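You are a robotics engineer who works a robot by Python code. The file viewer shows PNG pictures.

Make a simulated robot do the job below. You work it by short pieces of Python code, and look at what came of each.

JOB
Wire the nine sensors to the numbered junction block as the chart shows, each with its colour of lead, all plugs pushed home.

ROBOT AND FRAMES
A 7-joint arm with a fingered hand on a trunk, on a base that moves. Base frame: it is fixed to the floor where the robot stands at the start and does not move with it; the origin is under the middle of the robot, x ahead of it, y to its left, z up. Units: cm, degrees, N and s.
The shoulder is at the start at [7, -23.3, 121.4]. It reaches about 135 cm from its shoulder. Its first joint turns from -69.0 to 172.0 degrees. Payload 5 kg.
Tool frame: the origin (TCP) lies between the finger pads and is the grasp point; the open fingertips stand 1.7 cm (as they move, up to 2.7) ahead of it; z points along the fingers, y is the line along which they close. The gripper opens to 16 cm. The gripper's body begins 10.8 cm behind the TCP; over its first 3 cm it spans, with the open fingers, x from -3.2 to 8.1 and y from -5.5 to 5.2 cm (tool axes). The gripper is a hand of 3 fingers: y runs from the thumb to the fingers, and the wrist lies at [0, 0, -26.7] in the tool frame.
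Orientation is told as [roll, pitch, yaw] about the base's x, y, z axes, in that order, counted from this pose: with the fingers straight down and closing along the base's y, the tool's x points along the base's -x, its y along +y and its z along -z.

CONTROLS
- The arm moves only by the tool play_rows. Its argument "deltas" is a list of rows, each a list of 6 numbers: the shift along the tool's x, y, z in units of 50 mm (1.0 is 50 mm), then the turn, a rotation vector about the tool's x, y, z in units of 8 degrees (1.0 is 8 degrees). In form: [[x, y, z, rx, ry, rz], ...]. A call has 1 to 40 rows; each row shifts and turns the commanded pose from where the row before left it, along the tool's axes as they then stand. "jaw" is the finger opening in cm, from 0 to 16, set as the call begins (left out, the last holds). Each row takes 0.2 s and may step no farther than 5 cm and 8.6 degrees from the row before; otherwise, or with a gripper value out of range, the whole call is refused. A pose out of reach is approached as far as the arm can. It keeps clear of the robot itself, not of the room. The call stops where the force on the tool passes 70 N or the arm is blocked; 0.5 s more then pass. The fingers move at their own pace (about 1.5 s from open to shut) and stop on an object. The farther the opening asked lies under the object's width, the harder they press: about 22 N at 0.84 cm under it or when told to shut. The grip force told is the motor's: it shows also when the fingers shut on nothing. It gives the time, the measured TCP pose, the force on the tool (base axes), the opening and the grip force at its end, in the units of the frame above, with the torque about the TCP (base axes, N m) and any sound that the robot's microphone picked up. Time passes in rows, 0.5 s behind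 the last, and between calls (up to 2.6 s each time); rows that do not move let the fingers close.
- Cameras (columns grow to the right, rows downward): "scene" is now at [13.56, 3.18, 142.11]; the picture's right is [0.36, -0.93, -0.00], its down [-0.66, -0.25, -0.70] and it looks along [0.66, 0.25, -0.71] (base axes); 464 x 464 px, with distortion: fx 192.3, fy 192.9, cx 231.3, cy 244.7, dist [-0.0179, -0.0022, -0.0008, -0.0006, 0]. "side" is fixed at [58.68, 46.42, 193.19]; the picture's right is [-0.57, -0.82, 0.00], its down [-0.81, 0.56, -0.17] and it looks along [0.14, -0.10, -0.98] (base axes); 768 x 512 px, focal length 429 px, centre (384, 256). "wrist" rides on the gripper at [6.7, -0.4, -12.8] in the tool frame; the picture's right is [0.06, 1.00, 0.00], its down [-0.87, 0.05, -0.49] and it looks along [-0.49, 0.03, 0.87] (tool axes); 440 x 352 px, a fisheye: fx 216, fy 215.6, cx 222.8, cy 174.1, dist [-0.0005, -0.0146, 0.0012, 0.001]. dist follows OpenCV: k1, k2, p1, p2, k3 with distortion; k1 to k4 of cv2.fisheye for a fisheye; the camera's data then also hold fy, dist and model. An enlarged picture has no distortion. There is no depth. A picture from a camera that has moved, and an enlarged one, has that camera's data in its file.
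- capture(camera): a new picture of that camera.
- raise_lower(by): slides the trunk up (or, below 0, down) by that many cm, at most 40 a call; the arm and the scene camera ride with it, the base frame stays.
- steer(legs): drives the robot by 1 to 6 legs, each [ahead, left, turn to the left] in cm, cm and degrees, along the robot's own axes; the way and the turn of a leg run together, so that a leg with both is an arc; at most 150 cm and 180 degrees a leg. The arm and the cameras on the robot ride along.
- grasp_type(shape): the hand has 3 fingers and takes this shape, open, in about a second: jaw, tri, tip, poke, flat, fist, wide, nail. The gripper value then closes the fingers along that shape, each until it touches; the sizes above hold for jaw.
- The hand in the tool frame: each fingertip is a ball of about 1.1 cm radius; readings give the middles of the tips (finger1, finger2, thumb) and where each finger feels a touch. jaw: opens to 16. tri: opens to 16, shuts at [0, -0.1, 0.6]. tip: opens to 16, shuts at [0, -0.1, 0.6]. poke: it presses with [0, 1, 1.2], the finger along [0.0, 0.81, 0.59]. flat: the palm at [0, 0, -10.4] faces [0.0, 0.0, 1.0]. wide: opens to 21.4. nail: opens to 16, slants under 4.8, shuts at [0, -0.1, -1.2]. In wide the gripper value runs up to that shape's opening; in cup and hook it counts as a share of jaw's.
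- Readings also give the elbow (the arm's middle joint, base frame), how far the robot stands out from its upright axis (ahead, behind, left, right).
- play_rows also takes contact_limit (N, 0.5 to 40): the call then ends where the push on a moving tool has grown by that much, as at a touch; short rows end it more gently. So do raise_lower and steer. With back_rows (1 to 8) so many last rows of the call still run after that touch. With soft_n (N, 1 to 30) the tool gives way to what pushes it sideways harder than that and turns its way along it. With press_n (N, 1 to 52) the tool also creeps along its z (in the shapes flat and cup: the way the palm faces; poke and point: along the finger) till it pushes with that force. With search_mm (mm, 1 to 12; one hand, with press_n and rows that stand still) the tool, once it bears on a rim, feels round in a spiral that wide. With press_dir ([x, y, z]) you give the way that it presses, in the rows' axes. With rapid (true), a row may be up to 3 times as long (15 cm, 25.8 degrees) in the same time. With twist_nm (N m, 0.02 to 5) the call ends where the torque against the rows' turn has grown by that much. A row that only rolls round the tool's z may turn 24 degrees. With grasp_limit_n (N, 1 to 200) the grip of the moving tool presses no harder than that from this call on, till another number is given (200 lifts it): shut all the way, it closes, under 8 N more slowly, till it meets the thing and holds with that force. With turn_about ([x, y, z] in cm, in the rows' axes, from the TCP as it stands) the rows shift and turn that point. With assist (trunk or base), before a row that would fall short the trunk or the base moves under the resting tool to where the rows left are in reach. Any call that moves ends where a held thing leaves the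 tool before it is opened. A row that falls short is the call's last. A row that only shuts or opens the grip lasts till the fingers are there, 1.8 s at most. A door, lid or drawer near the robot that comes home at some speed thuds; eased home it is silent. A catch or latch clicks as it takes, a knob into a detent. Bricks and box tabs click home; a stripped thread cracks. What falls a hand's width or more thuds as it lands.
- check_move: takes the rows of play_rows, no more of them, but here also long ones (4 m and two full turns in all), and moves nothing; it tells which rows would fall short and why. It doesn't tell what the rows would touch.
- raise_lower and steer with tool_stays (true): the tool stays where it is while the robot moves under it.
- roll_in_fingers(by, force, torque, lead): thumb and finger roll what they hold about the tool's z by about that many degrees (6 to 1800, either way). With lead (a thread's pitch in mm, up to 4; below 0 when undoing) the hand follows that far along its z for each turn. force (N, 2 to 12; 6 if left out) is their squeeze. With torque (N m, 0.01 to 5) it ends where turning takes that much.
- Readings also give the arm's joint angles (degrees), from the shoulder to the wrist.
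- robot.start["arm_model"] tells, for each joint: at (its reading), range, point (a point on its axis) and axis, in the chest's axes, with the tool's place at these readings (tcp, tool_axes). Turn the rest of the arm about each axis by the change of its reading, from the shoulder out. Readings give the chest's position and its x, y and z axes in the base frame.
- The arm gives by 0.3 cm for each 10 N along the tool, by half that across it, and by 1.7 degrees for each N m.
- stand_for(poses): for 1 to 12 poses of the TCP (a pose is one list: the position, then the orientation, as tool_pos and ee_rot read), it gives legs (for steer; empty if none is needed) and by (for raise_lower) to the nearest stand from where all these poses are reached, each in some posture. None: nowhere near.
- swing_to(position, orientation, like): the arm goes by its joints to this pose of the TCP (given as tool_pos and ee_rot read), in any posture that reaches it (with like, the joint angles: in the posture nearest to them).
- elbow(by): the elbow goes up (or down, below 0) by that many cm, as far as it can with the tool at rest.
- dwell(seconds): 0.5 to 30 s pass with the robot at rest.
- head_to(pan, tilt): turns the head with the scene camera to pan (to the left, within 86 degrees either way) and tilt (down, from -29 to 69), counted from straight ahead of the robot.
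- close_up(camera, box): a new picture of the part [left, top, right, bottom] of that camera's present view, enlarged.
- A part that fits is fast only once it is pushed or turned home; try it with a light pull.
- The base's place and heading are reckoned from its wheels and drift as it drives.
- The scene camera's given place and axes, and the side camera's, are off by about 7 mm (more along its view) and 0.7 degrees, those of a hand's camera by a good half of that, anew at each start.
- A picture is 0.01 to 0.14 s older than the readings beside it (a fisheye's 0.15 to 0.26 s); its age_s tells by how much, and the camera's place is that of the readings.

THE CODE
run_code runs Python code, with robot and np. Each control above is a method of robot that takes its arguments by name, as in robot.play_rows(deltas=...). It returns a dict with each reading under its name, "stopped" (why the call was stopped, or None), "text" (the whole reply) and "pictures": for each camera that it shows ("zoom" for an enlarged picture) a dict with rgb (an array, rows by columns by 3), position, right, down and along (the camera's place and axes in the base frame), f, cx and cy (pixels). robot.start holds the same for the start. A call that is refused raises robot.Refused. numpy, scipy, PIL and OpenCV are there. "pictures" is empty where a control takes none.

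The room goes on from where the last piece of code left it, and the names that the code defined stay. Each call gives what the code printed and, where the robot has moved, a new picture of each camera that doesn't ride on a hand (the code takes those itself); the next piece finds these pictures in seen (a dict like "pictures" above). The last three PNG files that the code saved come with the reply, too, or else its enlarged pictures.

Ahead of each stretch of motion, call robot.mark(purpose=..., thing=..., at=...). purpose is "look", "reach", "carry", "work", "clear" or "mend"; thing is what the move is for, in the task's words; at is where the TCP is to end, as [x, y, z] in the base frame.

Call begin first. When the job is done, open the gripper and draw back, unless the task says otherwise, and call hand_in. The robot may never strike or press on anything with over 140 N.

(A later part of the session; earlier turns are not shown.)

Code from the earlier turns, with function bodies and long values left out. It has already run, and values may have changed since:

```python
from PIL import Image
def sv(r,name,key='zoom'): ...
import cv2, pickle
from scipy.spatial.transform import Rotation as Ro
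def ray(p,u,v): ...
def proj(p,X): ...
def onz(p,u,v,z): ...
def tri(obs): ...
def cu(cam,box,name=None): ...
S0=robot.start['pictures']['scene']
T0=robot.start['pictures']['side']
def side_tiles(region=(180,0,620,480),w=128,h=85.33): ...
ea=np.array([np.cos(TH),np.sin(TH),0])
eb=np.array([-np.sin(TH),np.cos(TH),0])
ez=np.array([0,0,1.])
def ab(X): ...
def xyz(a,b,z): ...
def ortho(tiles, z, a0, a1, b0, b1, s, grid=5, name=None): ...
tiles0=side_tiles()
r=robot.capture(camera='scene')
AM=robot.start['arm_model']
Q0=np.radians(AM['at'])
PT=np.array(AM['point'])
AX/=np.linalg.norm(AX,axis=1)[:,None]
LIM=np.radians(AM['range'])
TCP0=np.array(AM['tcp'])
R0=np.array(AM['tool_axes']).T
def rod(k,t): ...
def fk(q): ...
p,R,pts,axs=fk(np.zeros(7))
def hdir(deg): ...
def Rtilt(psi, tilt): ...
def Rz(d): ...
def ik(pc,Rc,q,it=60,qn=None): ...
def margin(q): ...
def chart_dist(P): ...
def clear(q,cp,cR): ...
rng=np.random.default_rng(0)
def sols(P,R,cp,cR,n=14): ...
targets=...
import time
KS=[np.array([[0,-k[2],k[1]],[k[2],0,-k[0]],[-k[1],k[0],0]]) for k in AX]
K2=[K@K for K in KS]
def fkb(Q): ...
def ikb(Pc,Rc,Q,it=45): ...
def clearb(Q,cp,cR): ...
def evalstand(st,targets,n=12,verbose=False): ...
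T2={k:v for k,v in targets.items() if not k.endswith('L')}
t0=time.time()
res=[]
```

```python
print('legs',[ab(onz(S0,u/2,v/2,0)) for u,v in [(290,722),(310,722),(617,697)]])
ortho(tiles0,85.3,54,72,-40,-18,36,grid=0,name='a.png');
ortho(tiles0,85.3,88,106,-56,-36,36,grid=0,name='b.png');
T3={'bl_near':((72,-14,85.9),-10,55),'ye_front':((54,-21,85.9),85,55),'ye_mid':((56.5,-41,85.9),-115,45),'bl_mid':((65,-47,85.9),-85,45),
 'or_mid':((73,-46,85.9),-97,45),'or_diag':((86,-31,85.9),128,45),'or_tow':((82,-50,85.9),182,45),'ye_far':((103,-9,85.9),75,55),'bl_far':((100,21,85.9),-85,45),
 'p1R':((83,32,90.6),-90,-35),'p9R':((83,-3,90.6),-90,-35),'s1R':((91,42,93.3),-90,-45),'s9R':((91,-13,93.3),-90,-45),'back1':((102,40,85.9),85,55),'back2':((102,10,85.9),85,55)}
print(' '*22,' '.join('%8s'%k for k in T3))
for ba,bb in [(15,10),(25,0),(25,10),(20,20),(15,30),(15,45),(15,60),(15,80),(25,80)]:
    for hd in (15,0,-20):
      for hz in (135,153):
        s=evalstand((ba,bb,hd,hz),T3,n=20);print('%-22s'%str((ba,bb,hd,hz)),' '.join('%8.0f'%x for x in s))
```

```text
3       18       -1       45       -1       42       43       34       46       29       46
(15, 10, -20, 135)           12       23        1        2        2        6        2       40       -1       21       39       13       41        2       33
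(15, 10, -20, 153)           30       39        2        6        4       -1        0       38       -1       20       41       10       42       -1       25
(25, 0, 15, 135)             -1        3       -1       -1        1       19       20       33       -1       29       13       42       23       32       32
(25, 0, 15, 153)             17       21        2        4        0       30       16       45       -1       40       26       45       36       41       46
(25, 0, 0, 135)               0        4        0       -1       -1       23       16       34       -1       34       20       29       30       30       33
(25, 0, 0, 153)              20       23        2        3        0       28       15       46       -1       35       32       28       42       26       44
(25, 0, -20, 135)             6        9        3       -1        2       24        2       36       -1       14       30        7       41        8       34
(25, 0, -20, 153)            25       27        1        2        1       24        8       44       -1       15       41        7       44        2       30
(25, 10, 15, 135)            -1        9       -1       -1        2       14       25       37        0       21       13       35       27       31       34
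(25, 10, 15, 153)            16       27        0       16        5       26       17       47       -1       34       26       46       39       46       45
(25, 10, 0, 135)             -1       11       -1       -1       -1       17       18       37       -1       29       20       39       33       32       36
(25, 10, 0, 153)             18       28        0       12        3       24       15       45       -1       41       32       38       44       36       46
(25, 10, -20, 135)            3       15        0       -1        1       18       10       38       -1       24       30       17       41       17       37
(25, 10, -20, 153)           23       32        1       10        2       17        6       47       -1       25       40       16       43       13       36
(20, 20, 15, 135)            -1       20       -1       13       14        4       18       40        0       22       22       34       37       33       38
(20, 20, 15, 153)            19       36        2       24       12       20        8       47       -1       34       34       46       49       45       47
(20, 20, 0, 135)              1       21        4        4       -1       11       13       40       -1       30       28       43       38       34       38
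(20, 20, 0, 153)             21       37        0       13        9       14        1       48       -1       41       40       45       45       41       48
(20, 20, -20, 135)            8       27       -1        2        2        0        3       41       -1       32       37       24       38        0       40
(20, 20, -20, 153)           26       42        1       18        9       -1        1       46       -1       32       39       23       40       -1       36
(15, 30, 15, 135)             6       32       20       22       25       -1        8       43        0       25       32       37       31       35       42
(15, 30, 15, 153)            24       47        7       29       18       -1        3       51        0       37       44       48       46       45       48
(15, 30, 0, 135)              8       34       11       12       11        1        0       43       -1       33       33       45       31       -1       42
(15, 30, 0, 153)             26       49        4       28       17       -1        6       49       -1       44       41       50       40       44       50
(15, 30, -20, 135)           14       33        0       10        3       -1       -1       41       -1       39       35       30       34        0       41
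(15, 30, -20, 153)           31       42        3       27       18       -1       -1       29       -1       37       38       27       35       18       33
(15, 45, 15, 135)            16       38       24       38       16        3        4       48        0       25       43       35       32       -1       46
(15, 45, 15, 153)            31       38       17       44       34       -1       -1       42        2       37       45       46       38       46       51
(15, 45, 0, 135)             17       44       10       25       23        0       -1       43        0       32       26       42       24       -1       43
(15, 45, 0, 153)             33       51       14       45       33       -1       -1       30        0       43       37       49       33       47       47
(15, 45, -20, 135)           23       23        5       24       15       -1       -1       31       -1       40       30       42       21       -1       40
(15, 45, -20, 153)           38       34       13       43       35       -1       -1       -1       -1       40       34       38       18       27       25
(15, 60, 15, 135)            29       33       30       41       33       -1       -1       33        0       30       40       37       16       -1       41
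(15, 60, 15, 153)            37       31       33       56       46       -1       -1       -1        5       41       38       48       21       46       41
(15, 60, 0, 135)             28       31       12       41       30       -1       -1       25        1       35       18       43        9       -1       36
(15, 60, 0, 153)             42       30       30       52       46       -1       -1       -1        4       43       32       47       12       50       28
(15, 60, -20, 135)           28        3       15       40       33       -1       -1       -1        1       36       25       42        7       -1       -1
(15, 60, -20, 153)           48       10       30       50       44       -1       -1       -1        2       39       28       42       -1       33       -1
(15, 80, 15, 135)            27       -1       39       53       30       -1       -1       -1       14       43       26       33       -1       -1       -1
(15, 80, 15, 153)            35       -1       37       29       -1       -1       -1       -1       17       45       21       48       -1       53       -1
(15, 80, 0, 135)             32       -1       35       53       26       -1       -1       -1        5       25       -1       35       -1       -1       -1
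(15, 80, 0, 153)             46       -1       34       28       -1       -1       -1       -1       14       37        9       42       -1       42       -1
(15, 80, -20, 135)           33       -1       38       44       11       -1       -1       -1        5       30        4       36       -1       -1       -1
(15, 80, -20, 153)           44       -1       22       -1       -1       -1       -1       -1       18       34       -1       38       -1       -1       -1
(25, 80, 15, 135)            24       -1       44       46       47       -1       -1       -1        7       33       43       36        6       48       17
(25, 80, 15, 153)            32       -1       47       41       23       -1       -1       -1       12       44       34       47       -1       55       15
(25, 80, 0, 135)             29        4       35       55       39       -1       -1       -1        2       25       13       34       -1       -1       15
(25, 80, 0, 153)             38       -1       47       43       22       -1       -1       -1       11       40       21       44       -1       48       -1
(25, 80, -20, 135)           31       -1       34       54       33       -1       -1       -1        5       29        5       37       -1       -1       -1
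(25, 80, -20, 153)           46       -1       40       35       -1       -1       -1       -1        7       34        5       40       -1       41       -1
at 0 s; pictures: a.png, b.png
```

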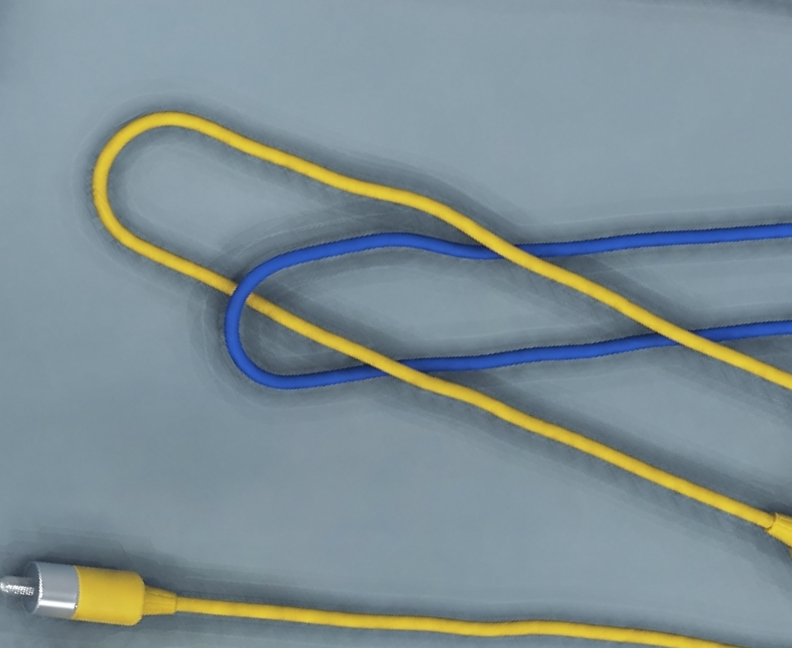

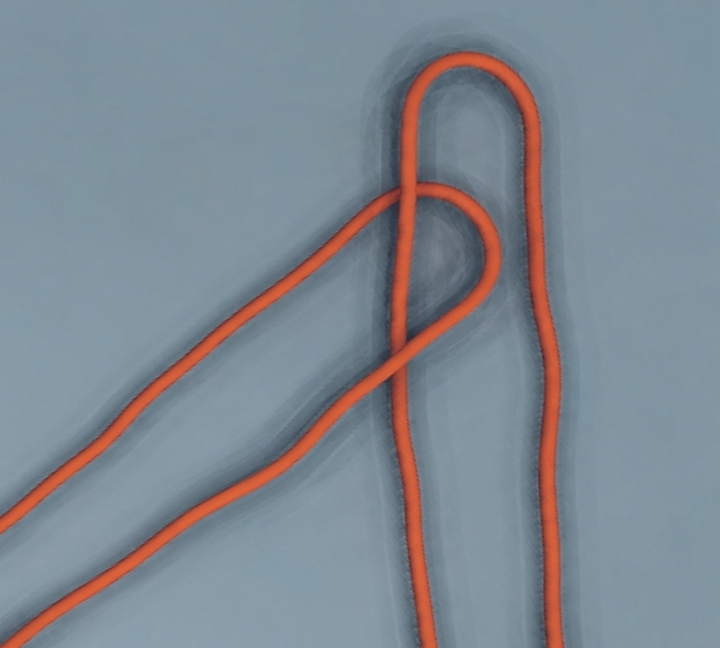

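```python
print('legs',[ab(onz(S0,u/2,v/2,0)) for u,v in [(290,722),(310,722),(617,697)]])
TL={'bl_far':((100,21,85.9),-85,45),'ye_mid':((58,-42,85.9),-118,50),'bl_mid':((65,-47,85.9),-85,50),'or_mid':((73,-46,85.9),-97,50),
 'p1R':((83,32,90.6),-90,-35),'p8R':((83,1,90.6),-90,-35),'s1R':((91,42,93.3),-90,-45),'s6R':((91,7,93.3),-90,-45),'back1':((102,40,85.9),85,55),'back2':((102,20,85.9),85,55)}
res=[]
for ba in (15,22,29):
  for bb in (60,70,80,90):
    for hd in (0,15,30,45):
      for hz in (145,153):
        s=evalstand((ba,bb,hd,hz),TL,n=24);res.append((s.min(),(ba,bb,hd,hz),s))
res.sort(key=lambda t:-t[0])
print(' '*22,' '.join('%8s'%k for k in TL))
for m,st,s in res[:14]: print('%-22s'%str(st),' '.join('%8.0f'%x for x in s))
evalstand(res[0][1],TL,n=40,verbose=True)
```

```text
legs [array([51.32, 51.4 ,  0.  ]), array([50.93, 44.82,  0.  ]), array([ 51.4 , -58.21,   0.  ])]
                         bl_far   ye_mid   bl_mid   or_mid      p1R      p8R      s1R      s6R    back1    back2
(15, 70, 30, 153)            20       47       53       39       43       51       48       48       49       45
(29, 80, 30, 145)            24       47       42       43       33       30       34       29       32       19
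(15, 70, 30, 145)            18       46       54       51       38       44       42       48       50       48
(22, 70, 30, 145)            17       53       50       54       31       42       34       45       34       28
(22, 60, 45, 153)            21       44       40       46       30       22       34       16       24       16
(29, 70, 30, 153)            15       51       47       52       31       46       33       49       32       27
(15, 60, 45, 145)            23       45       42       48       30       30       35       29       16       15
(15, 60, 30, 153)            14       39       56       48       37       48       44       53       50       54
(22, 80, 30, 145)            25       47       45       14       37       36       41       34       30       41
(22, 80, 15, 153)            14       37       40       16       47       34       50       27       54       38
(15, 60, 45, 153)            26       47       43       49       36       27       41       13       30       23
(15, 60, 30, 145)            13       42       48       48       31       41       37       46       47       53
(22, 70, 30, 153)            13       53       51       49       36       49       40       52       47       51
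(22, 80, 15, 145)            12       36       52       36       41       37       45       17       52       42
  bl_far    [ 70.  -2. 117.  88.  23.   6.  34.] m 21 chart 18.7 wall 7.7
  ye_mid    [   5.   84. -100.   53.  -37.    1.  -41.] m 47 chart 7.2 wall 35.1
  bl_mid    [-12.  85. -91.  55. -10. -15. -61.] m 53 chart 12.3 wall 42.1
  or_mid    [  10.   80. -100.   41.  -28.   -3.  -61.] m 39 chart 6.3 wall 29.4
  p1R       [  47.   98. -100.  101.  -18.   26.  -55.] m 43 chart 5.9 wall 24.0
  p8R       [  2.  96. -84.  68.  17.  57. -45.] m 51 chart 9.2 wall 24.0
  s1R       [ 52.  91. -98.  96. -17.  33. -49.] m 48 chart 12.1 wall 16.0
  s6R       [-16.  92. -56.  61.  19.  67. -37.] m 48 chart 10.5 wall 16.0
  back1     [  5.  73. -38.  69. -32.  46. 118.] m 52 chart 7.5 wall 5.9
  back2     [ 17.  75. -63.  47. -23.  70. 117.] m 45 chart 8.6 wall 5.9
at 0 s; pictures: none, as the robot has not moved
```

```python
LIM_ALL=LIM.copy(); LIM=LIM.copy(); LIM[2,1]=np.radians(30); LIM[1,0]=np.radians(10)
TA={'bl_near':((72,-14,85.9),-10,55),'ye_front':((54,-21,85.9),85,55),'ye_mid':((56.5,-41,85.9),-115,50),'bl_mid':((65,-47,85.9),-85,50),
 'or_mid':((73,-46,85.9),-97,50),'or_diag':((86,-31,85.9),128,50),'or_tow':((82,-50,85.9),182,45),'ye_far':((103,-9,85.9),75,55),'bl_far':((100,21,85.9),-85,50),
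 'p1R':((83,32,90.6),-90,-35),'p9R':((83,-3,90.6),-90,-35),'s1R':((91,42,93.3),-90,-40),'s9R':((91,-13,93.3),-90,-40),'back1':((102,40,85.9),85,55),'back2':((102,10,85.9),85,55),'sec1':((82,-22,85.9),-90,50),'sec2':((101,-10,85.9),-90,55)}
print(' '*18,' '.join('%5s'%k[:5] for k in TA))
for ba,bb in [(15,-10),(15,10),(15,25),(15,40),(15,55),(15,70),(5,20),(5,40)]:
    for hd in (40,60,80,100):
        s=evalstand((ba,bb,hd,153),TA,n=24);print('%-18s'%str((ba,bb,hd)),' '.join('%5.0f'%x for x in s))
```

```text
bl_ne ye_fr ye_mi bl_mi or_mi or_di or_to ye_fa bl_fa   p1R   p9R   s1R   s9R back1 back2  sec1  sec2
(15, -10, 40)          4    21     4    -1    -1    49    -1    37    -1    36    28    29    35    26    41     0    -1
(15, -10, 60)          2    18    13     4     6    45    42     9    -1    36    24    48    33    37    30     1    -1
(15, -10, 80)          4     5    22    23    30     3    42     2    -1    29    25    40    22    24     6     7     1
(15, -10, 100)        -1    -1    26    27    35    -1     7    -1     3    28     1    39    -1     6    -1    34    19
(15, 10, 40)          17    29     5     4     3    44    -1    32    -1    32    29    44    41    38    43    -1    -1
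(15, 10, 60)           4     4    28    30    31    16    54     9    -1    25    29    35    39    32     9     2    -1
(15, 10, 80)          -1    -1    32    34    41    -1     9    -1     1    24    11    32     3     8     4    30    10
(15, 10, 100)         -1    -1    -1    -1    34    -1     2    -1    13    23    -1    33    -1     4    -1    38    44
(15, 25, 40)           5    13    19    34    22    33     8    21    -1    28    36    37    45    42    42     0    -1
(15, 25, 60)          -1    -1    38    40    47    20    33    11     0    24    37    31    14    28     8    17     3
(15, 25, 80)          -1    -1    39    37    38     5    -1    -1     5    25    -1    31    -1     6     1    40    26
(15, 25, 100)         -1    -1    -1    -1    26    -1    -1     4    32     1    -1     7    -1    -1    -1    39    45
(15, 40, 40)          -1     1    38    49    42    -1    -1    24     0    28    44    35    48    43    30    10    -1
(15, 40, 60)          -1    -1    44    41    45    -1    -1    12     1    27    12    32    13     9     8    40    -1
(15, 40, 80)          -1    -1    -1    -1    28    -1    -1     8    14    18    -1    29    -1     4     2    44    45
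(15, 40, 100)         -1    -1    -1    -1    -1    -1    -1    -1    50    -1    -1    -1    -1    -1    -1    30    36
(15, 55, 40)           0     7    52    50    56    -1    -1    13     1    33    45    37    13    43    35    31    -1
(15, 55, 60)          -1     1     0    32    36    -1    -1    -1     5    36     9    37     8     8    12    51    31
(15, 55, 80)          -1    -1    -1    -1    -1    -1    -1    -1    34     0    -1     5    -1     1     0    35    45
(15, 55, 100)         -1    -1    -1    -1    -1    -1    -1    -1    45    -1    -1    -1    -1    -1    -1    21    25
(15, 70, 40)           5    -1    47    42    36    -1    -1    -1     5    43     9    44    -1    30    19    48    26
(15, 70, 60)          -1    -1    -1    17    -1    -1    -1    -1    20    20     7    33    -1     8    -1    43    47
(15, 70, 80)          19    -1    -1    -1    -1    -1    -1    -1    50    -1    -1     1    -1     2    -1    24    34
(15, 70, 100)          4    -1    -1    -1    -1    -1    -1    -1    35    -1    -1    -1    -1    -1    -1    -1    10
(5, 20, 40)           16    21     8    22    12    22     6    44    -1    40    44    51    51    43    49     1    -1
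(5, 20, 60)           10    -1    41    42    42    20    19    11     0    34    44    43    26    33    12    11     4
(5, 20, 80)           -1    -1    43    40    42    -1    -1     8     4    34     5    42     3     4     8    44    20
(5, 20, 100)          -1    -1    -1    -1    -1    -1    -1    -1    25     8    -1    14    -1     1     0    41    46
(5, 40, 40)            2     4    31    52    35    -1    -1    31     1    39    47    47    53    47    52    11     6
(5, 40, 60)           -1    -1    46    44    47    -1    -1    20     3    37    13    43     6    20    12    36    16
(5, 40, 80)           -1    -1    -1    27    -1    -1    -1    -1    15    22    -1    31     2     8    10    44    43
(5, 40, 100)          -1    -1    -1    -1    -1    -1    -1    -1    51    -1    -1     0    -1    -1    -1    28    33
at 0 s; pictures: none, as the robot has not moved
```

```python
w=robot.capture(camera='wrist')['pictures']['wrist']
im=cv2.resize(w['rgb'],None,fx=2,fy=2,interpolation=cv2.INTER_CUBIC)
for c in [(0,0),(14,42)]:
    P=[xyz(c[0]+32*np.cos(t),c[1]+32*np.sin(t),0) for t in np.linspace(0,6.28,60)]
    for u,v in proj(w,P): cv2.circle(im,(int(2*u),int(2*v)),2,(255,0,0),-1)
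Image.fromarray(im).save('a.png')
TB={'blA':((100.3,21.5,85.9),-85,55),'blB':((97,21.5,85.9),-88,55),'LIFTr':((91,34.7,93.3),-90,-35),'LIFTl':((91,34.7,93.3),90,-35),'p5r':((83,14.3,90.6),-90,-35),'p5l':((83,14.3,90.6),90,-35)}
print(' '*18,' '.join('%5s'%k[:5] for k in TB))
for ba in (10,18):
  for bb in (25,32,40,48,56):
    for hd in (75,85,95):
        s=evalstand((ba,bb,hd,153),TB,n=30);print('%-18s'%str((ba,bb,hd)),' '.join('%5.0f'%x for x in s))
evalstand((15,40,90,153),TB,n=40,verbose=True)
```

```text
blA   blB LIFTr LIFTl   p5r   p5l
(10, 25, 75)           0     0    35     1    29     2
(10, 25, 85)           4     4    37    -1     6     3
(10, 25, 95)          15    15    16     8    -1     5
(10, 32, 75)           2     1    37    -1    17    -1
(10, 32, 85)           9     8    29     5     1     0
(10, 32, 95)          23    23     4     6    -1     2
(10, 40, 75)           5     4    39     2     6    -1
(10, 40, 85)          16    16    15     3    -1     1
(10, 40, 95)          33    33     2     4    -1     3
(10, 48, 75)          11    10    28    -1     3     6
(10, 48, 85)          25    25     6     0    -1     5
(10, 48, 95)          43    43    -1     5    -1     1
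(10, 56, 75)          19    19    13     3     0     9
(10, 56, 85)          35    35     3     5    -1     3
(10, 56, 95)          49    49    -1     9    -1    -1
(18, 25, 75)          -1     0    26     2    24     8
(18, 25, 85)           3     3    28    11     5     8
(18, 25, 95)          15    14    15    12    -1     9
(18, 32, 75)           1     1    28    -1    14     4
(18, 32, 85)           8     7    26     9    -1     4
(18, 32, 95)          23    22     4    10    -1     4
(18, 40, 75)           4     3    32     6     4    -1
(18, 40, 85)          15    15    15     6    -1    -1
(18, 40, 95)          32    32    -1     7    -1     0
(18, 48, 75)          10     9    27     2    -1    -1
(18, 48, 85)          25    25     2     3    -1     1
(18, 48, 95)          42    42    -1     4    -1    -1
(18, 56, 75)          19    18    12    -1    -1     6
(18, 56, 85)          35    35     0    -1    -1     0
(18, 56, 95)          50    49    -1     3    -1    -1
  blA       [ 14.  90. -99.  89. -60.  -4.  -3.] m 24 chart 21.6 wall 7.6
  blB       [ 15.  90. -99.  92. -60.  -3.   1.] m 24 chart 20.2 wall 9.6
  LIFTr     [ -23.   92. -114.  102.   81.   -1.  -10.] m 3 chart 14.0 wall 9.9
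  LIFTl     [ -37.  111.  -55.  114.  -30.    0. -167.] m 5 chart 14.8 wall 12.5
  p5r       [-66.  15.  30. 117. -20.  40. -55.] m -1 chart -5.3 wall 36.7
  p5l       [  75.  127. -144.  115.  -60.  -26.  167.] m 3 chart 6.0 wall 19.0
at 0 s; pictures: a.png
```

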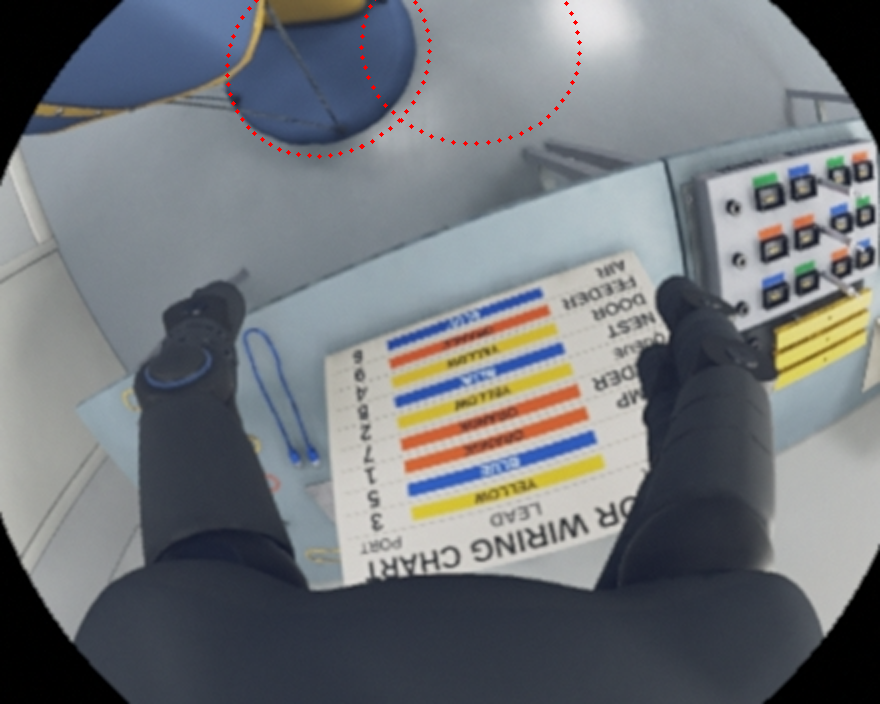

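```python
def L(v): return [round(float(x),3) for x in v]
robot.mark(purpose='reach',thing='blue lead behind the sensors',at=L(xyz(100.3,21.5,86.1)))
r=robot.grasp_type(shape='tip');print(r['text'])
r=robot.raise_lower(by=30);print(r['text']);last=r
w=robot.capture(camera='wrist');Image.fromarray(cv2.resize(w['pictures']['wrist']['rgb'],None,fx=2,fy=2,interpolation=cv2.INTER_CUBIC)).save('a.png')
cu('scene',[0,0,200,280],'b.png');
```

```text
time: 0.9
tool_pos: [28.81, 38.63, 119.31]
ee_rot: [0.0, 0.1, 0.0]
ft_force: [0.2, -0.2, 0.4]
torque: [0.03, -0.02, 0.01]
opening: 15.97
grip_force: 0.1
shape: tip
fingertips: [[1.51, 9.03, 0.73], [-1.51, 8.97, 0.7], [0.0, -9.2, 0.42]]
joint angles: [129.7, -19.3, -72.2, 101.8, -83.7, 36.6, 129.2]
elbow: [46.05, -1.32, 155.32]
trunk travel left (down, up): [-60.4, 33.6]
robot x, y, heading: [-0.03, -0.11, -0.1]
stands out: [56.8, 28.0, 48.8, 32.1]
chest position: [0.31, 0.05, 121.29]
chest axes: [[1.0, 0.0, -0.003], [0.0, 1.0, -0.0003], [0.003, 0.0003, 1.0]]
head pan, tilt: [21.1, 45.0]
time: 5.0
tool_pos: [28.74, 38.55, 149.36]
ee_rot: [-0.1, 0.1, 0.0]
ft_force: [0.3, -0.5, 0.2]
torque: [-0.01, -0.02, -0.03]
opening: 15.97
grip_force: 0.1
shape: tip
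fingertips: [[1.49, 8.98, 0.59], [-1.52, 8.97, 0.67], [0.0, -9.2, 0.42]]
joint angles: [129.9, -19.3, -72.1, 101.7, -83.6, 36.8, 129.2]
elbow: [46.08, -1.43, 185.14]
trunk travel left (down, up): [-90.4, 3.6]
robot x, y, heading: [-0.03, -0.11, -0.1]
stands out: [56.8, 28.0, 48.8, 32.1]
chest position: [0.43, 0.1, 151.2]
chest axes: [[1.0, 0.0, -0.003], [0.0, 1.0, -0.0004], [0.003, 0.0004, 1.0]]
head pan, tilt: [21.1, 45.0]
at 5 s; pictures: scene, side, a.png, b.png
```

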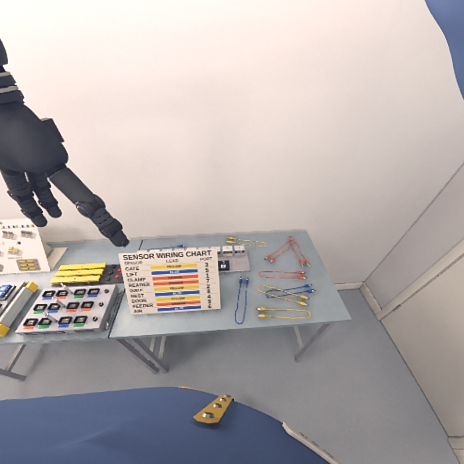

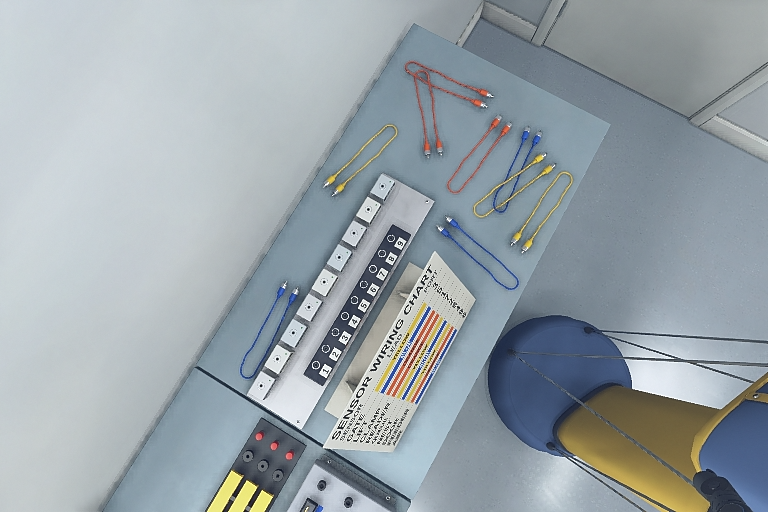

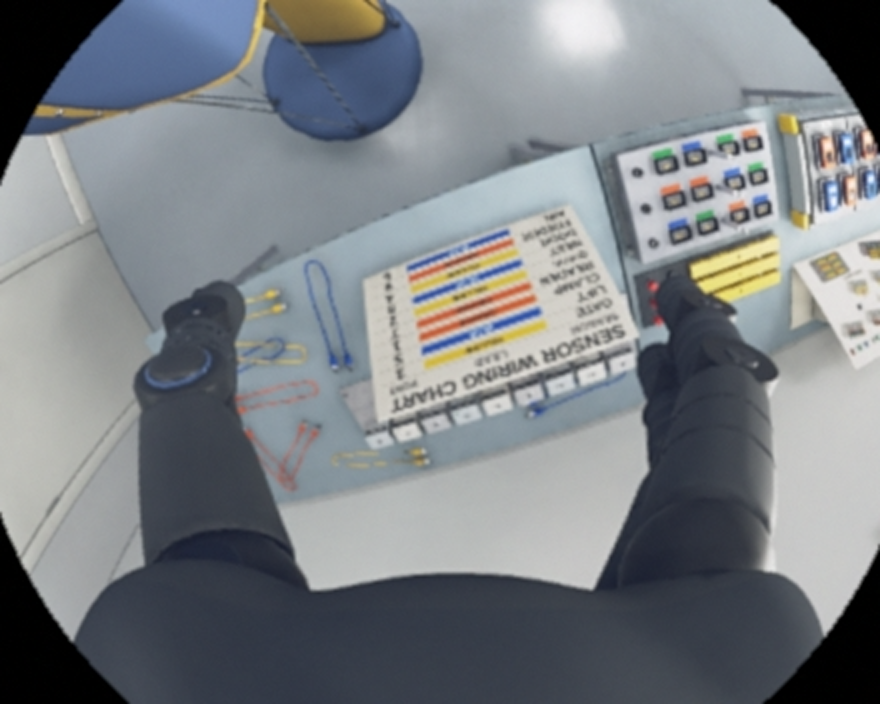

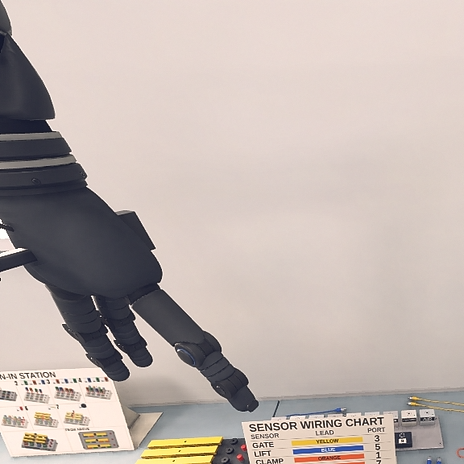

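```python
from scipy.spatial.transform import Slerp
RREF=np.diag([-1.,1,-1])
def Rof(e): return Ro.from_euler('xyz',e,degrees=True).as_matrix()@RREF
def eul(R): return Ro.from_matrix(R@RREF).as_euler('xyz',degrees=True)
def pose(r=None):
    r=r or last; return np.array(r['tool_pos'],float),Rof(r['ee_rot'])
def mkrows(way,start=None,step=4.0,rot=7.0):
    p,R=start or pose();rows=[]
    for wp in way:
        P,Q=wp[0],wp[1];st=wp[2] if len(wp)>2 else step
        rv=Ro.from_matrix(R.T@Q).as_rotvec()
        n=max(1,int(np.ceil(max(np.linalg.norm(P-p)/st,np.degrees(np.linalg.norm(rv))/rot)-1e-6)))
        d=(P-p)/n;dR=Ro.from_rotvec(rv/n).as_matrix()
        for i in range(n):
            rows.append([float(x) for x in np.r_[R.T@d/5,np.degrees(rv/n)/8]]);R=R@dR
        p=P
    return rows
def show(r):
    keys=['tool_pos','ee_rot','ft_force','torque','opening','grip_force','fingertips','joint angles','elbow']
    known=set(robot.start.keys())
    print('t',r['time'],'stopped:',r['stopped'])
    print('  '+' | '.join('%s %s'%(k,r.get(k)) for k in keys))
    for k in r:
        if k not in known: print('  *',k,r[k])
def play(rows,**kw):
    global last
    last=robot.play_rows(deltas=rows,**kw);return last
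p,R=pose()
rows=mkrows([(p+np.array([14,-16,-4]),Rz(-25)@R)])
print(robot.check_move(deltas=rows)['text'])
```

```text
every row is in reach
fingertips at the last pose, as now bent (base frame): [[45.1, 31.3, 144.9], [47.8, 30.0, 144.9], [38.7, 14.2, 145.0]]
at 5 s; pictures: scene, side
```

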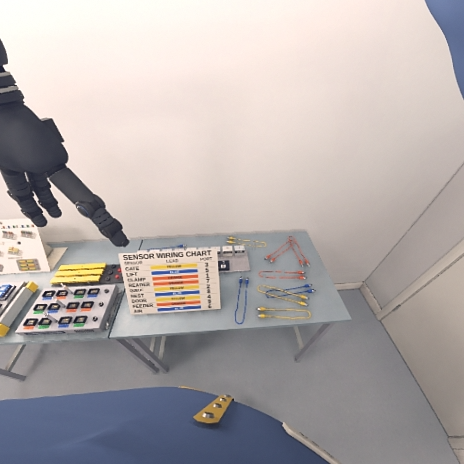

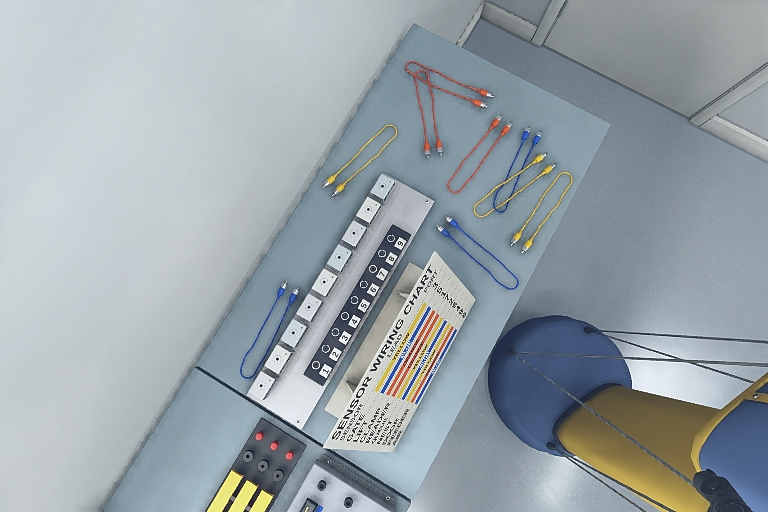

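```python
p,R=pose()
rows=mkrows([(p+np.array([20,-28,-5]),R)],step=4.5)
r=play(rows,jaw=3.0);show(r);print(r['text'])
def wshot(name='w.png',k=2):
    w=robot.capture(camera='wrist')['pictures']['wrist']
    if name: Image.fromarray(cv2.resize(w['rgb'],None,fx=k,fy=k,interpolation=cv2.INTER_CUBIC)).save(name)
    return w
wshot('a.png')
sc=robot.capture(camera='scene')['pictures']['scene'];p,R=pose()
u,v=proj(sc,p-R[:,2]*7)[0];print(u,v)
cu('scene',[max(0,u-80),max(0,v-80),max(0,u-80)+160,max(0,v-80)+160],'b.png');
```

```text
t 7.8 stopped: None
  tool_pos [48.65, 10.28, 144.44] | ee_rot [0.0, 0.1, 0.0] | ft_force [-0.6, 0.2, -0.2] | torque [0.01, 0.0, 0.01] | opening 3.05 | grip_force 0.0 | fingertips [[1.45, 2.22, 0.61], [-1.46, 2.34, 0.59], [0.04, -2.56, 0.44]] | joint angles [132.4, 13.5, -95.3, 122.6, -69.8, 36.8, 113.8] | elbow [47.97, -32.67, 188.46]
  * joints allow a turn about the tool's z of [60.0, -290.0]
time: 7.8
tool_pos: [48.65, 10.28, 144.44]
ee_rot: [0.0, 0.1, 0.0]
ft_force: [-0.6, 0.2, -0.2]
torque: [0.01, 0.0, 0.01]
opening: 3.05
grip_force: 0.0
shape: tip
fingertips: [[1.45, 2.22, 0.61], [-1.46, 2.34, 0.59], [0.04, -2.56, 0.44]]
joint angles: [132.4, 13.5, -95.3, 122.6, -69.8, 36.8, 113.8]
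elbow: [47.97, -32.67, 188.46]
joints allow a turn about the tool's z of: [60.0, -290.0]
trunk travel left (down, up): [-90.4, 3.6]
robot x, y, heading: [-0.03, -0.11, -0.1]
stands out: [58.2, 28.0, 28.0, 41.4]
chest position: [0.67, -0.36, 151.34]
chest axes: [[1.0, -0.0001, -0.0038], [0.0001, 1.0, 0.0023], [0.0038, -0.0023, 1.0]]
head pan, tilt: [21.1, 45.0]
258.4301570388508 193.78626155810792
at 8 s; pictures: scene, side, a.png, b.png
```

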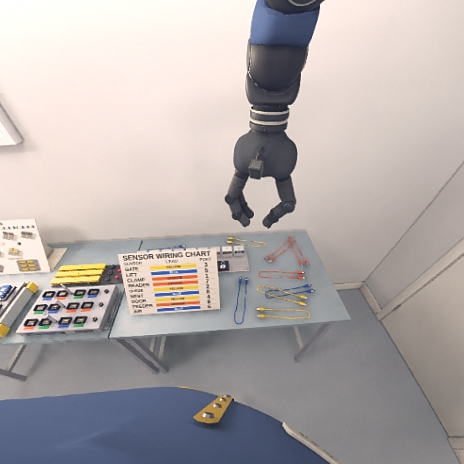

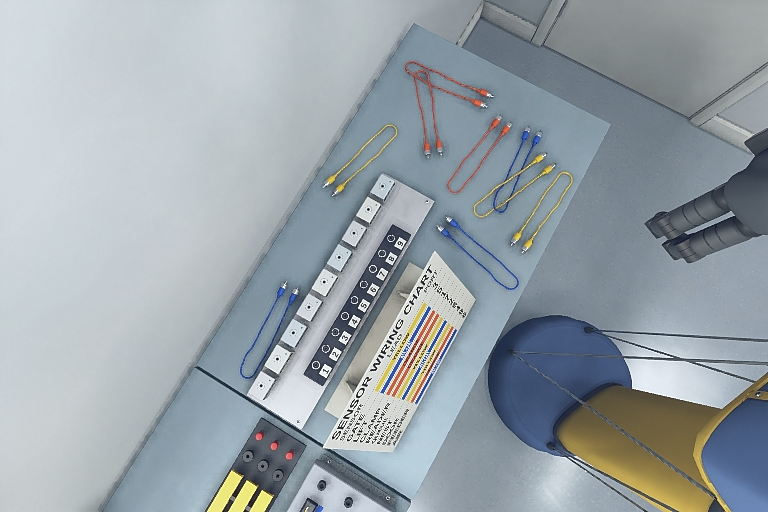

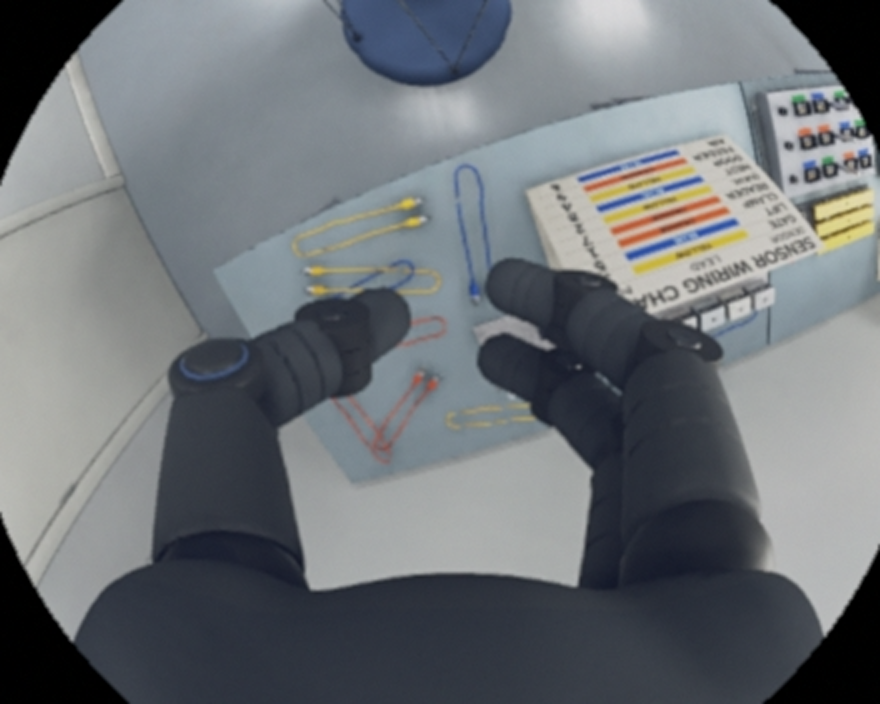

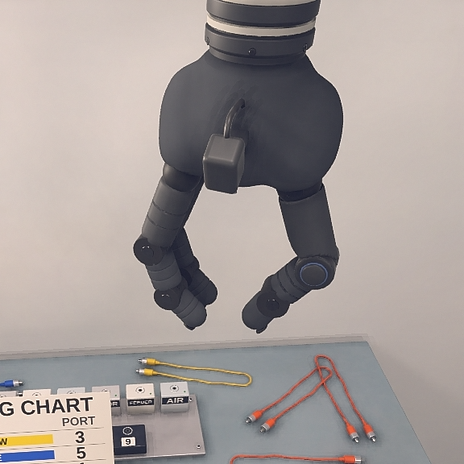

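```python
p,R=pose()
u,v=proj(sc,p-R[:,2]*4)[0]
Z=cu('scene',[u-42,v-42,u+42,v+42])
def rect(pic,O,e1,e2,r1,r2,s,name,marks=()):
    W=int((r1[1]-r1[0])*s);H=int((r2[1]-r2[0])*s)
    A_,B_=np.meshgrid(r1[0]+(np.arange(W)+.5)/s,r2[0]+(np.arange(H)+.5)/s)
    P=O+A_[...,None]*e1+B_[...,None]*e2
    uv=proj(pic,P.reshape(-1,3)).reshape(H,W,2).astype(np.float32)
    im=cv2.remap(pic['rgb'],uv[...,0],uv[...,1],cv2.INTER_CUBIC)
    im=(255*(im/255.)**0.6).astype(np.uint8)
    for a in range(int(np.ceil(r1[0])),int(r1[1])+1):
        x=int((a-r1[0])*s);cv2.putText(im,str(a),(x-6,12),0,0.4,(255,0,0),1)
        for b in range(int(np.ceil(r2[0])),int(r2[1])+1):
            y=int((b-r2[0])*s);cv2.circle(im,(x,y),1,(255,0,0),-1)
            if a==int(np.ceil(r1[0])):cv2.putText(im,str(b),(2,y+4),0,0.4,(255,0,0),1)
    for a,b,rad in marks: cv2.circle(im,(int((a-r1[0])*s),int((b-r2[0])*s)),int(rad*s),(0,255,0),1)
    Image.fromarray(im).save(name)
rect(Z,p,R[:,1],R[:,2],(-9,9),(-12,3),45,'a.png',[(-2.56,0.44,1.1),(2.3,0.6,1.1)])
cu('side',[635,170,768,280],'b.png')
cu('wrist',[70,100,380,300],'c.png');
```

```text
at 8 s; pictures: a.png, b.png, c.png
```

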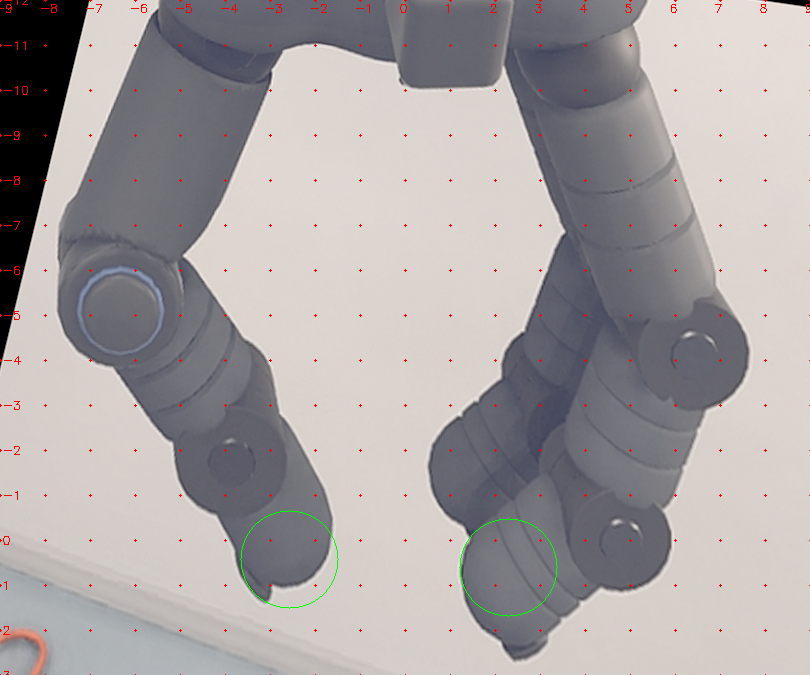

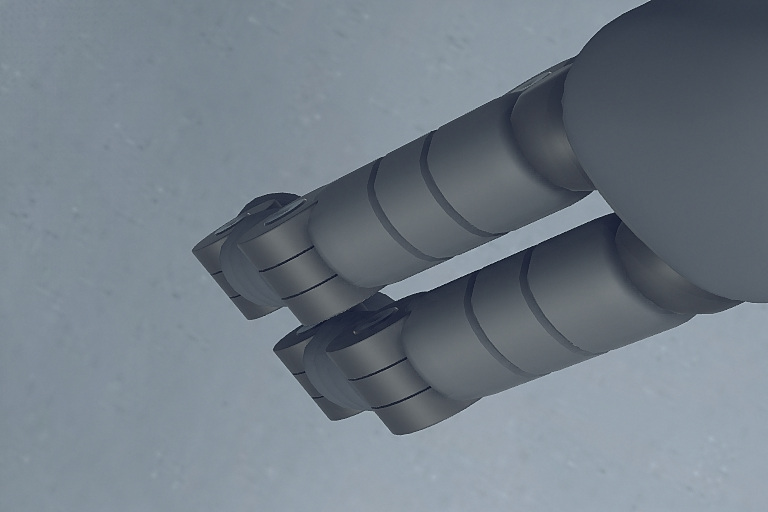

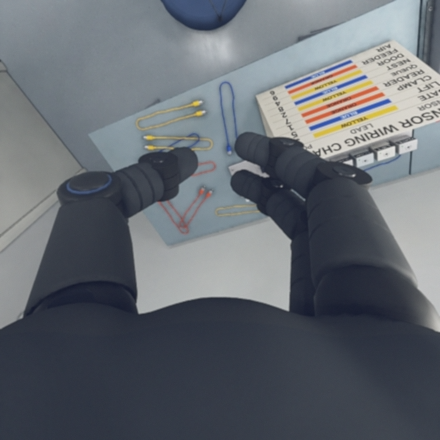

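```python
Rtilt0=Rtilt
PHI=23.0
def Rtilt(psi,tilt,phi=None): return Rtilt0(psi,tilt)@Rz(-(PHI if phi is None else phi))
TA={'bl_near':((72,-14,86.1),-10,60),'ye_front':((54,-21,86.1),85,60),'ye_mid':((56.5,-41,86.1),-115,60),'bl_mid':((65,-47,86.1),-85,60),
 'or_mid':((73,-46,86.1),-97,60),'or_diag':((86,-31,86.1),128,60),'or_tow':((82,-50,86.1),182,58),'ye_far':((103,-9,86.1),75,60),
 'p1R':((83,32,91),-90,-30),'p9R':((83,-3,91),-90,-30),'s1R':((91,42,93.6),-90,-30),'s9R':((91,-13,93.6),-90,-30),
 'p1L':((83,32,91),90,-30),'p9L':((83,-3,91),90,-30),'s1L':((91,42,93.6),90,-30),'s9L':((91,-13,93.6),90,-30),'back1':((102,40,86.1),88,60),'back2':((102,10,86.1),88,60)}
print(' '*18,' '.join('%5s'%k[:5] for k in TA))
for ba,bb in [(15,-10),(15,10),(15,25),(15,40),(15,55),(5,20),(5,40)]:
    for hd in (0,20,35,50,65):
        s=evalstand((ba,bb,hd,151.3),TA,n=24);print('%-18s'%str((ba,bb,hd)),' '.join('%5.0f'%x for x in s))
```

```text
bl_ne ye_fr ye_mi bl_mi or_mi or_di or_to ye_fa   p1R   p9R   s1R   s9R   p1L   p9L   s1L   s9L back1 back2
(15, -10, 0)           8    25    -1    -1    -1    20    -1    23    -1    21    -1    27    -1    -1    -1    -1    -1     6
(15, -10, 20)          4    21     0    -1    -1    33    -1    47    11    34    -1    39    -1     2    -1     4     4    31
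(15, -10, 35)          3    21     2    -1    -1    42    -1    55    29    27    19    34    -1     0    -1     5    23    49
(15, -10, 50)          1    24     4    -1    -1    49    -1    38    39    22    39    29     1    -1    -1     2    42    56
(15, -10, 65)         -1    10    11     2     3    15    -1    20    33    20    46    28    -1    -1     1    -1    49    32
(15, 10, 0)           23    34    -1     1    -1    -1    -1    33     7    38    -1    39    -1    -1    -1     4    -1    20
(15, 10, 20)          19    32    -1     4    -1     9    -1    56    31    32    20    41    -1     5    -1     5    23    45
(15, 10, 35)          17    33    -1    -1     0    22    -1    52    33    27    39    37     2     4    -1     3    41    57
(15, 10, 50)           9     9     6     1     2    33    -1    23    27    25    38    36    -1     1     3    10    53    42
(15, 10, 65)          -1    -1    27    21    23     1    37     6    22    26    32    39    -1     7     3    23    44    22
(15, 25, 0)           25    45    -1    11     6     6    -1    38    21    39     9    33    -1     5    -1     7    10    27
(15, 25, 20)          22    45    -1    18     9    13    -1    60    34    37    34    40     2     5    -1     5    35    53
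(15, 25, 35)           7    15     0     5     9    19     3    38    27    33    37    46     0     2     3     5    52    64
(15, 25, 50)          -1    -1    20    26    21    16    19    12    22    33    32    38    -1    12     4    25    55    32
(15, 25, 65)          -1    -1    40    42    43     8    -1     8    20    32    27    19    -1    21     2    32    30     9
(15, 40, 0)           31    54     3    32    20    -1    -1    37    35    35    23    31    -1     7    -1     8    20    31
(15, 40, 20)          15    27     3    23    23    -1    -1    52    32    45    40    35     5     4     3     5    45    57
(15, 40, 35)          -1     0    15    37    21    -1    -1    41    26    42    34    44     4     2     5    13    59    59
(15, 40, 50)          -1    -1    38    50    40    -1    -1    11    23    41    29    37     2    28     3    39    44    19
(15, 40, 65)          -1    -1    -1    39    44    -1    -1     5    24     8    27    11     1    28     2    38    22     7
(15, 55, 0)           32    34    16    48    38    -1    -1    -1    40    32    34    26     4     9    -1    11    27    30
(15, 55, 20)          12    23    13    49    28    -1    -1     6    35    52    40    27     5     7     5    10    53    44
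(15, 55, 35)          -1    10    31    56    39    -1    -1     7    30    43    34    47     3    21     4    30    64    43
(15, 55, 50)          -1     2     4    44    49    -1    -1    -1    30    23    31    10     3    36     2    39    32    26
(15, 55, 65)          -1    -1    -1    -1    -1    -1    -1    -1    33     5    32     3    16    37    14    40     9    16
(5, 20, 0)            31    48    -1    10     4    -1    -1    24    12    38    -1    34    -1     4    -1     5    -1    13
(5, 20, 20)           26    45    -1    10     3     3    -1    52    38    43    26    36    -1     6    -1     6    24    42
(5, 20, 35)           18    25    -1    14     5    10    -1    59    40    42    44    53     4     4     1     4    44    59
(5, 20, 50)            7     1    10    17    12     7    -1    24    34    40    45    41     5     5     4     3    56    44
(5, 20, 65)            8    -1    34    39    35    -1    -1    11    31    41    40    32     3    24     3    36    39    13
(5, 40, 0)            36    50     0    34    24    -1    -1    -1    29    34    16    30    -1     8    -1     9     8    -1
(5, 40, 20)           26    35     3    21    26    -1    -1    25    44    40    41    31     5     7     3     8    37    43
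(5, 40, 35)            8     5    11    33    19    -1    -1    31    38    48    45    52     5     4     5     9    55    49
(5, 40, 50)           -1    -1    32    48    36    -1    -1    27    34    43    41    39     3    29     3    35    49    36
(5, 40, 65)           -1    -1     1    43    46    -1    -1    -1    34    13    39    15    12    39     5    39    17    17
at 8 s; pictures: none, as the robot has not moved
```

```python
TB={'or_mid':((73,-46,86.1),-97,60),'ye_mid':((56.5,-41,86.1),-115,60),'lift':((78,-25,138),-97,10),'hang':((102,55,138),-90,0),'clamp':((91,28,93.6),-90,-30),'gate':((91,42,93.6),-90,-30),'Bpick':((102,57,86.1),88,60),'p1':((83,32,91),-90,-30),'p3':((83,23,91),-90,-30)}
res=[]
for ba in (5,10,15):
  for bb in (25,32,39,46):
    for hd in (40,48,56,64):
        s=evalstand((ba,bb,hd,151.3),TB,n=24);res.append((s.min(),(ba,bb,hd),s))
res.sort(key=lambda t:-t[0])
print(' '*14,' '.join('%7s'%k for k in TB))
for m,st,s in res[:8]: print('%-14s'%str(st),' '.join('%7.0f'%x for x in s))
evalstand(res[0][1]+(151.3,),TB,n=40,verbose=True)
ims=[]
for b in 41.6-6.93*np.arange(9):
    u,v=proj(T0,xyz(89.2,b,89.8))[0];Zs=cu('side',[u-30,v-20,u+30,v+20])
    W,H=330,200
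    A_,B_=np.meshgrid(np.linspace(3.5,-3.5,W),np.linspace(2.5,-3.5,H))
    P=xyz(89.2,b,89.8)+A_[...,None]*eb+B_[...,None]*ez
    uv=proj(Zs,P.reshape(-1,3)).reshape(H,W,2).astype(np.float32)
    ims.append(cv2.remap(Zs['rgb'],uv[...,0],uv[...,1],cv2.INTER_CUBIC))
Image.fromarray(np.vstack([np.hstack(ims[i:i+3]) for i in (0,3,6)])).save('a.png')
```

```text
or_mid  ye_mid    lift    hang   clamp    gate   Bpick      p1      p3
(10, 32, 64)        48      48      11      14      34      32      43      26      29
(5, 32, 64)         47      46      11      14      39      38      47      32      34
(15, 39, 56)        47      46      10      13      30      28      49      23      27
(10, 46, 48)        42      39       8      10      39      36      57      30      34
(15, 25, 64)        42      40       8      12      27      27      48      20      22
(5, 46, 48)         41      35       8       9      45      42      58      36      40
(15, 46, 48)        45      41       8      11      33      30      56      25      29
(10, 25, 64)        41      41       8      11      33      33      49      25      27
  or_mid    [-16.  85. -97.  85. -36. -16. -33.] m 48 chart 7.6 wall 21.8
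  ye_mid    [-18.  84. -96.  95. -36.  -9. -17.] m 48 chart 3.6 wall 22.1
  lift      [ -27.  136. -130.  110.   51.   29.  -46.] m 11 chart 39.5 wall 27.0
  hang      [-14. 133.  -7.  98. -59.  38. -28.] m 14 chart 46.0 wall 5.0
  clamp     [ -5. 110. -76. 110.  20.  11. -41.] m 34 chart 14.0 wall 16.0
  gate      [  56.  103. -103.  112.  -16.    3.  -46.] m 32 chart 14.0 wall 15.5
  Bpick     [-22.  74. -19.  84.   4.  23. 128.] m 44 chart 13.3 wall 5.4
  p1        [ -8. 107. -73. 118.  19.   0. -45.] m 26 chart 6.0 wall 20.2
  p3        [ -8. 108. -83. 115.  29.   6. -48.] m 29 chart 6.0 wall 20.5
at 8 s; pictures: a.png
```

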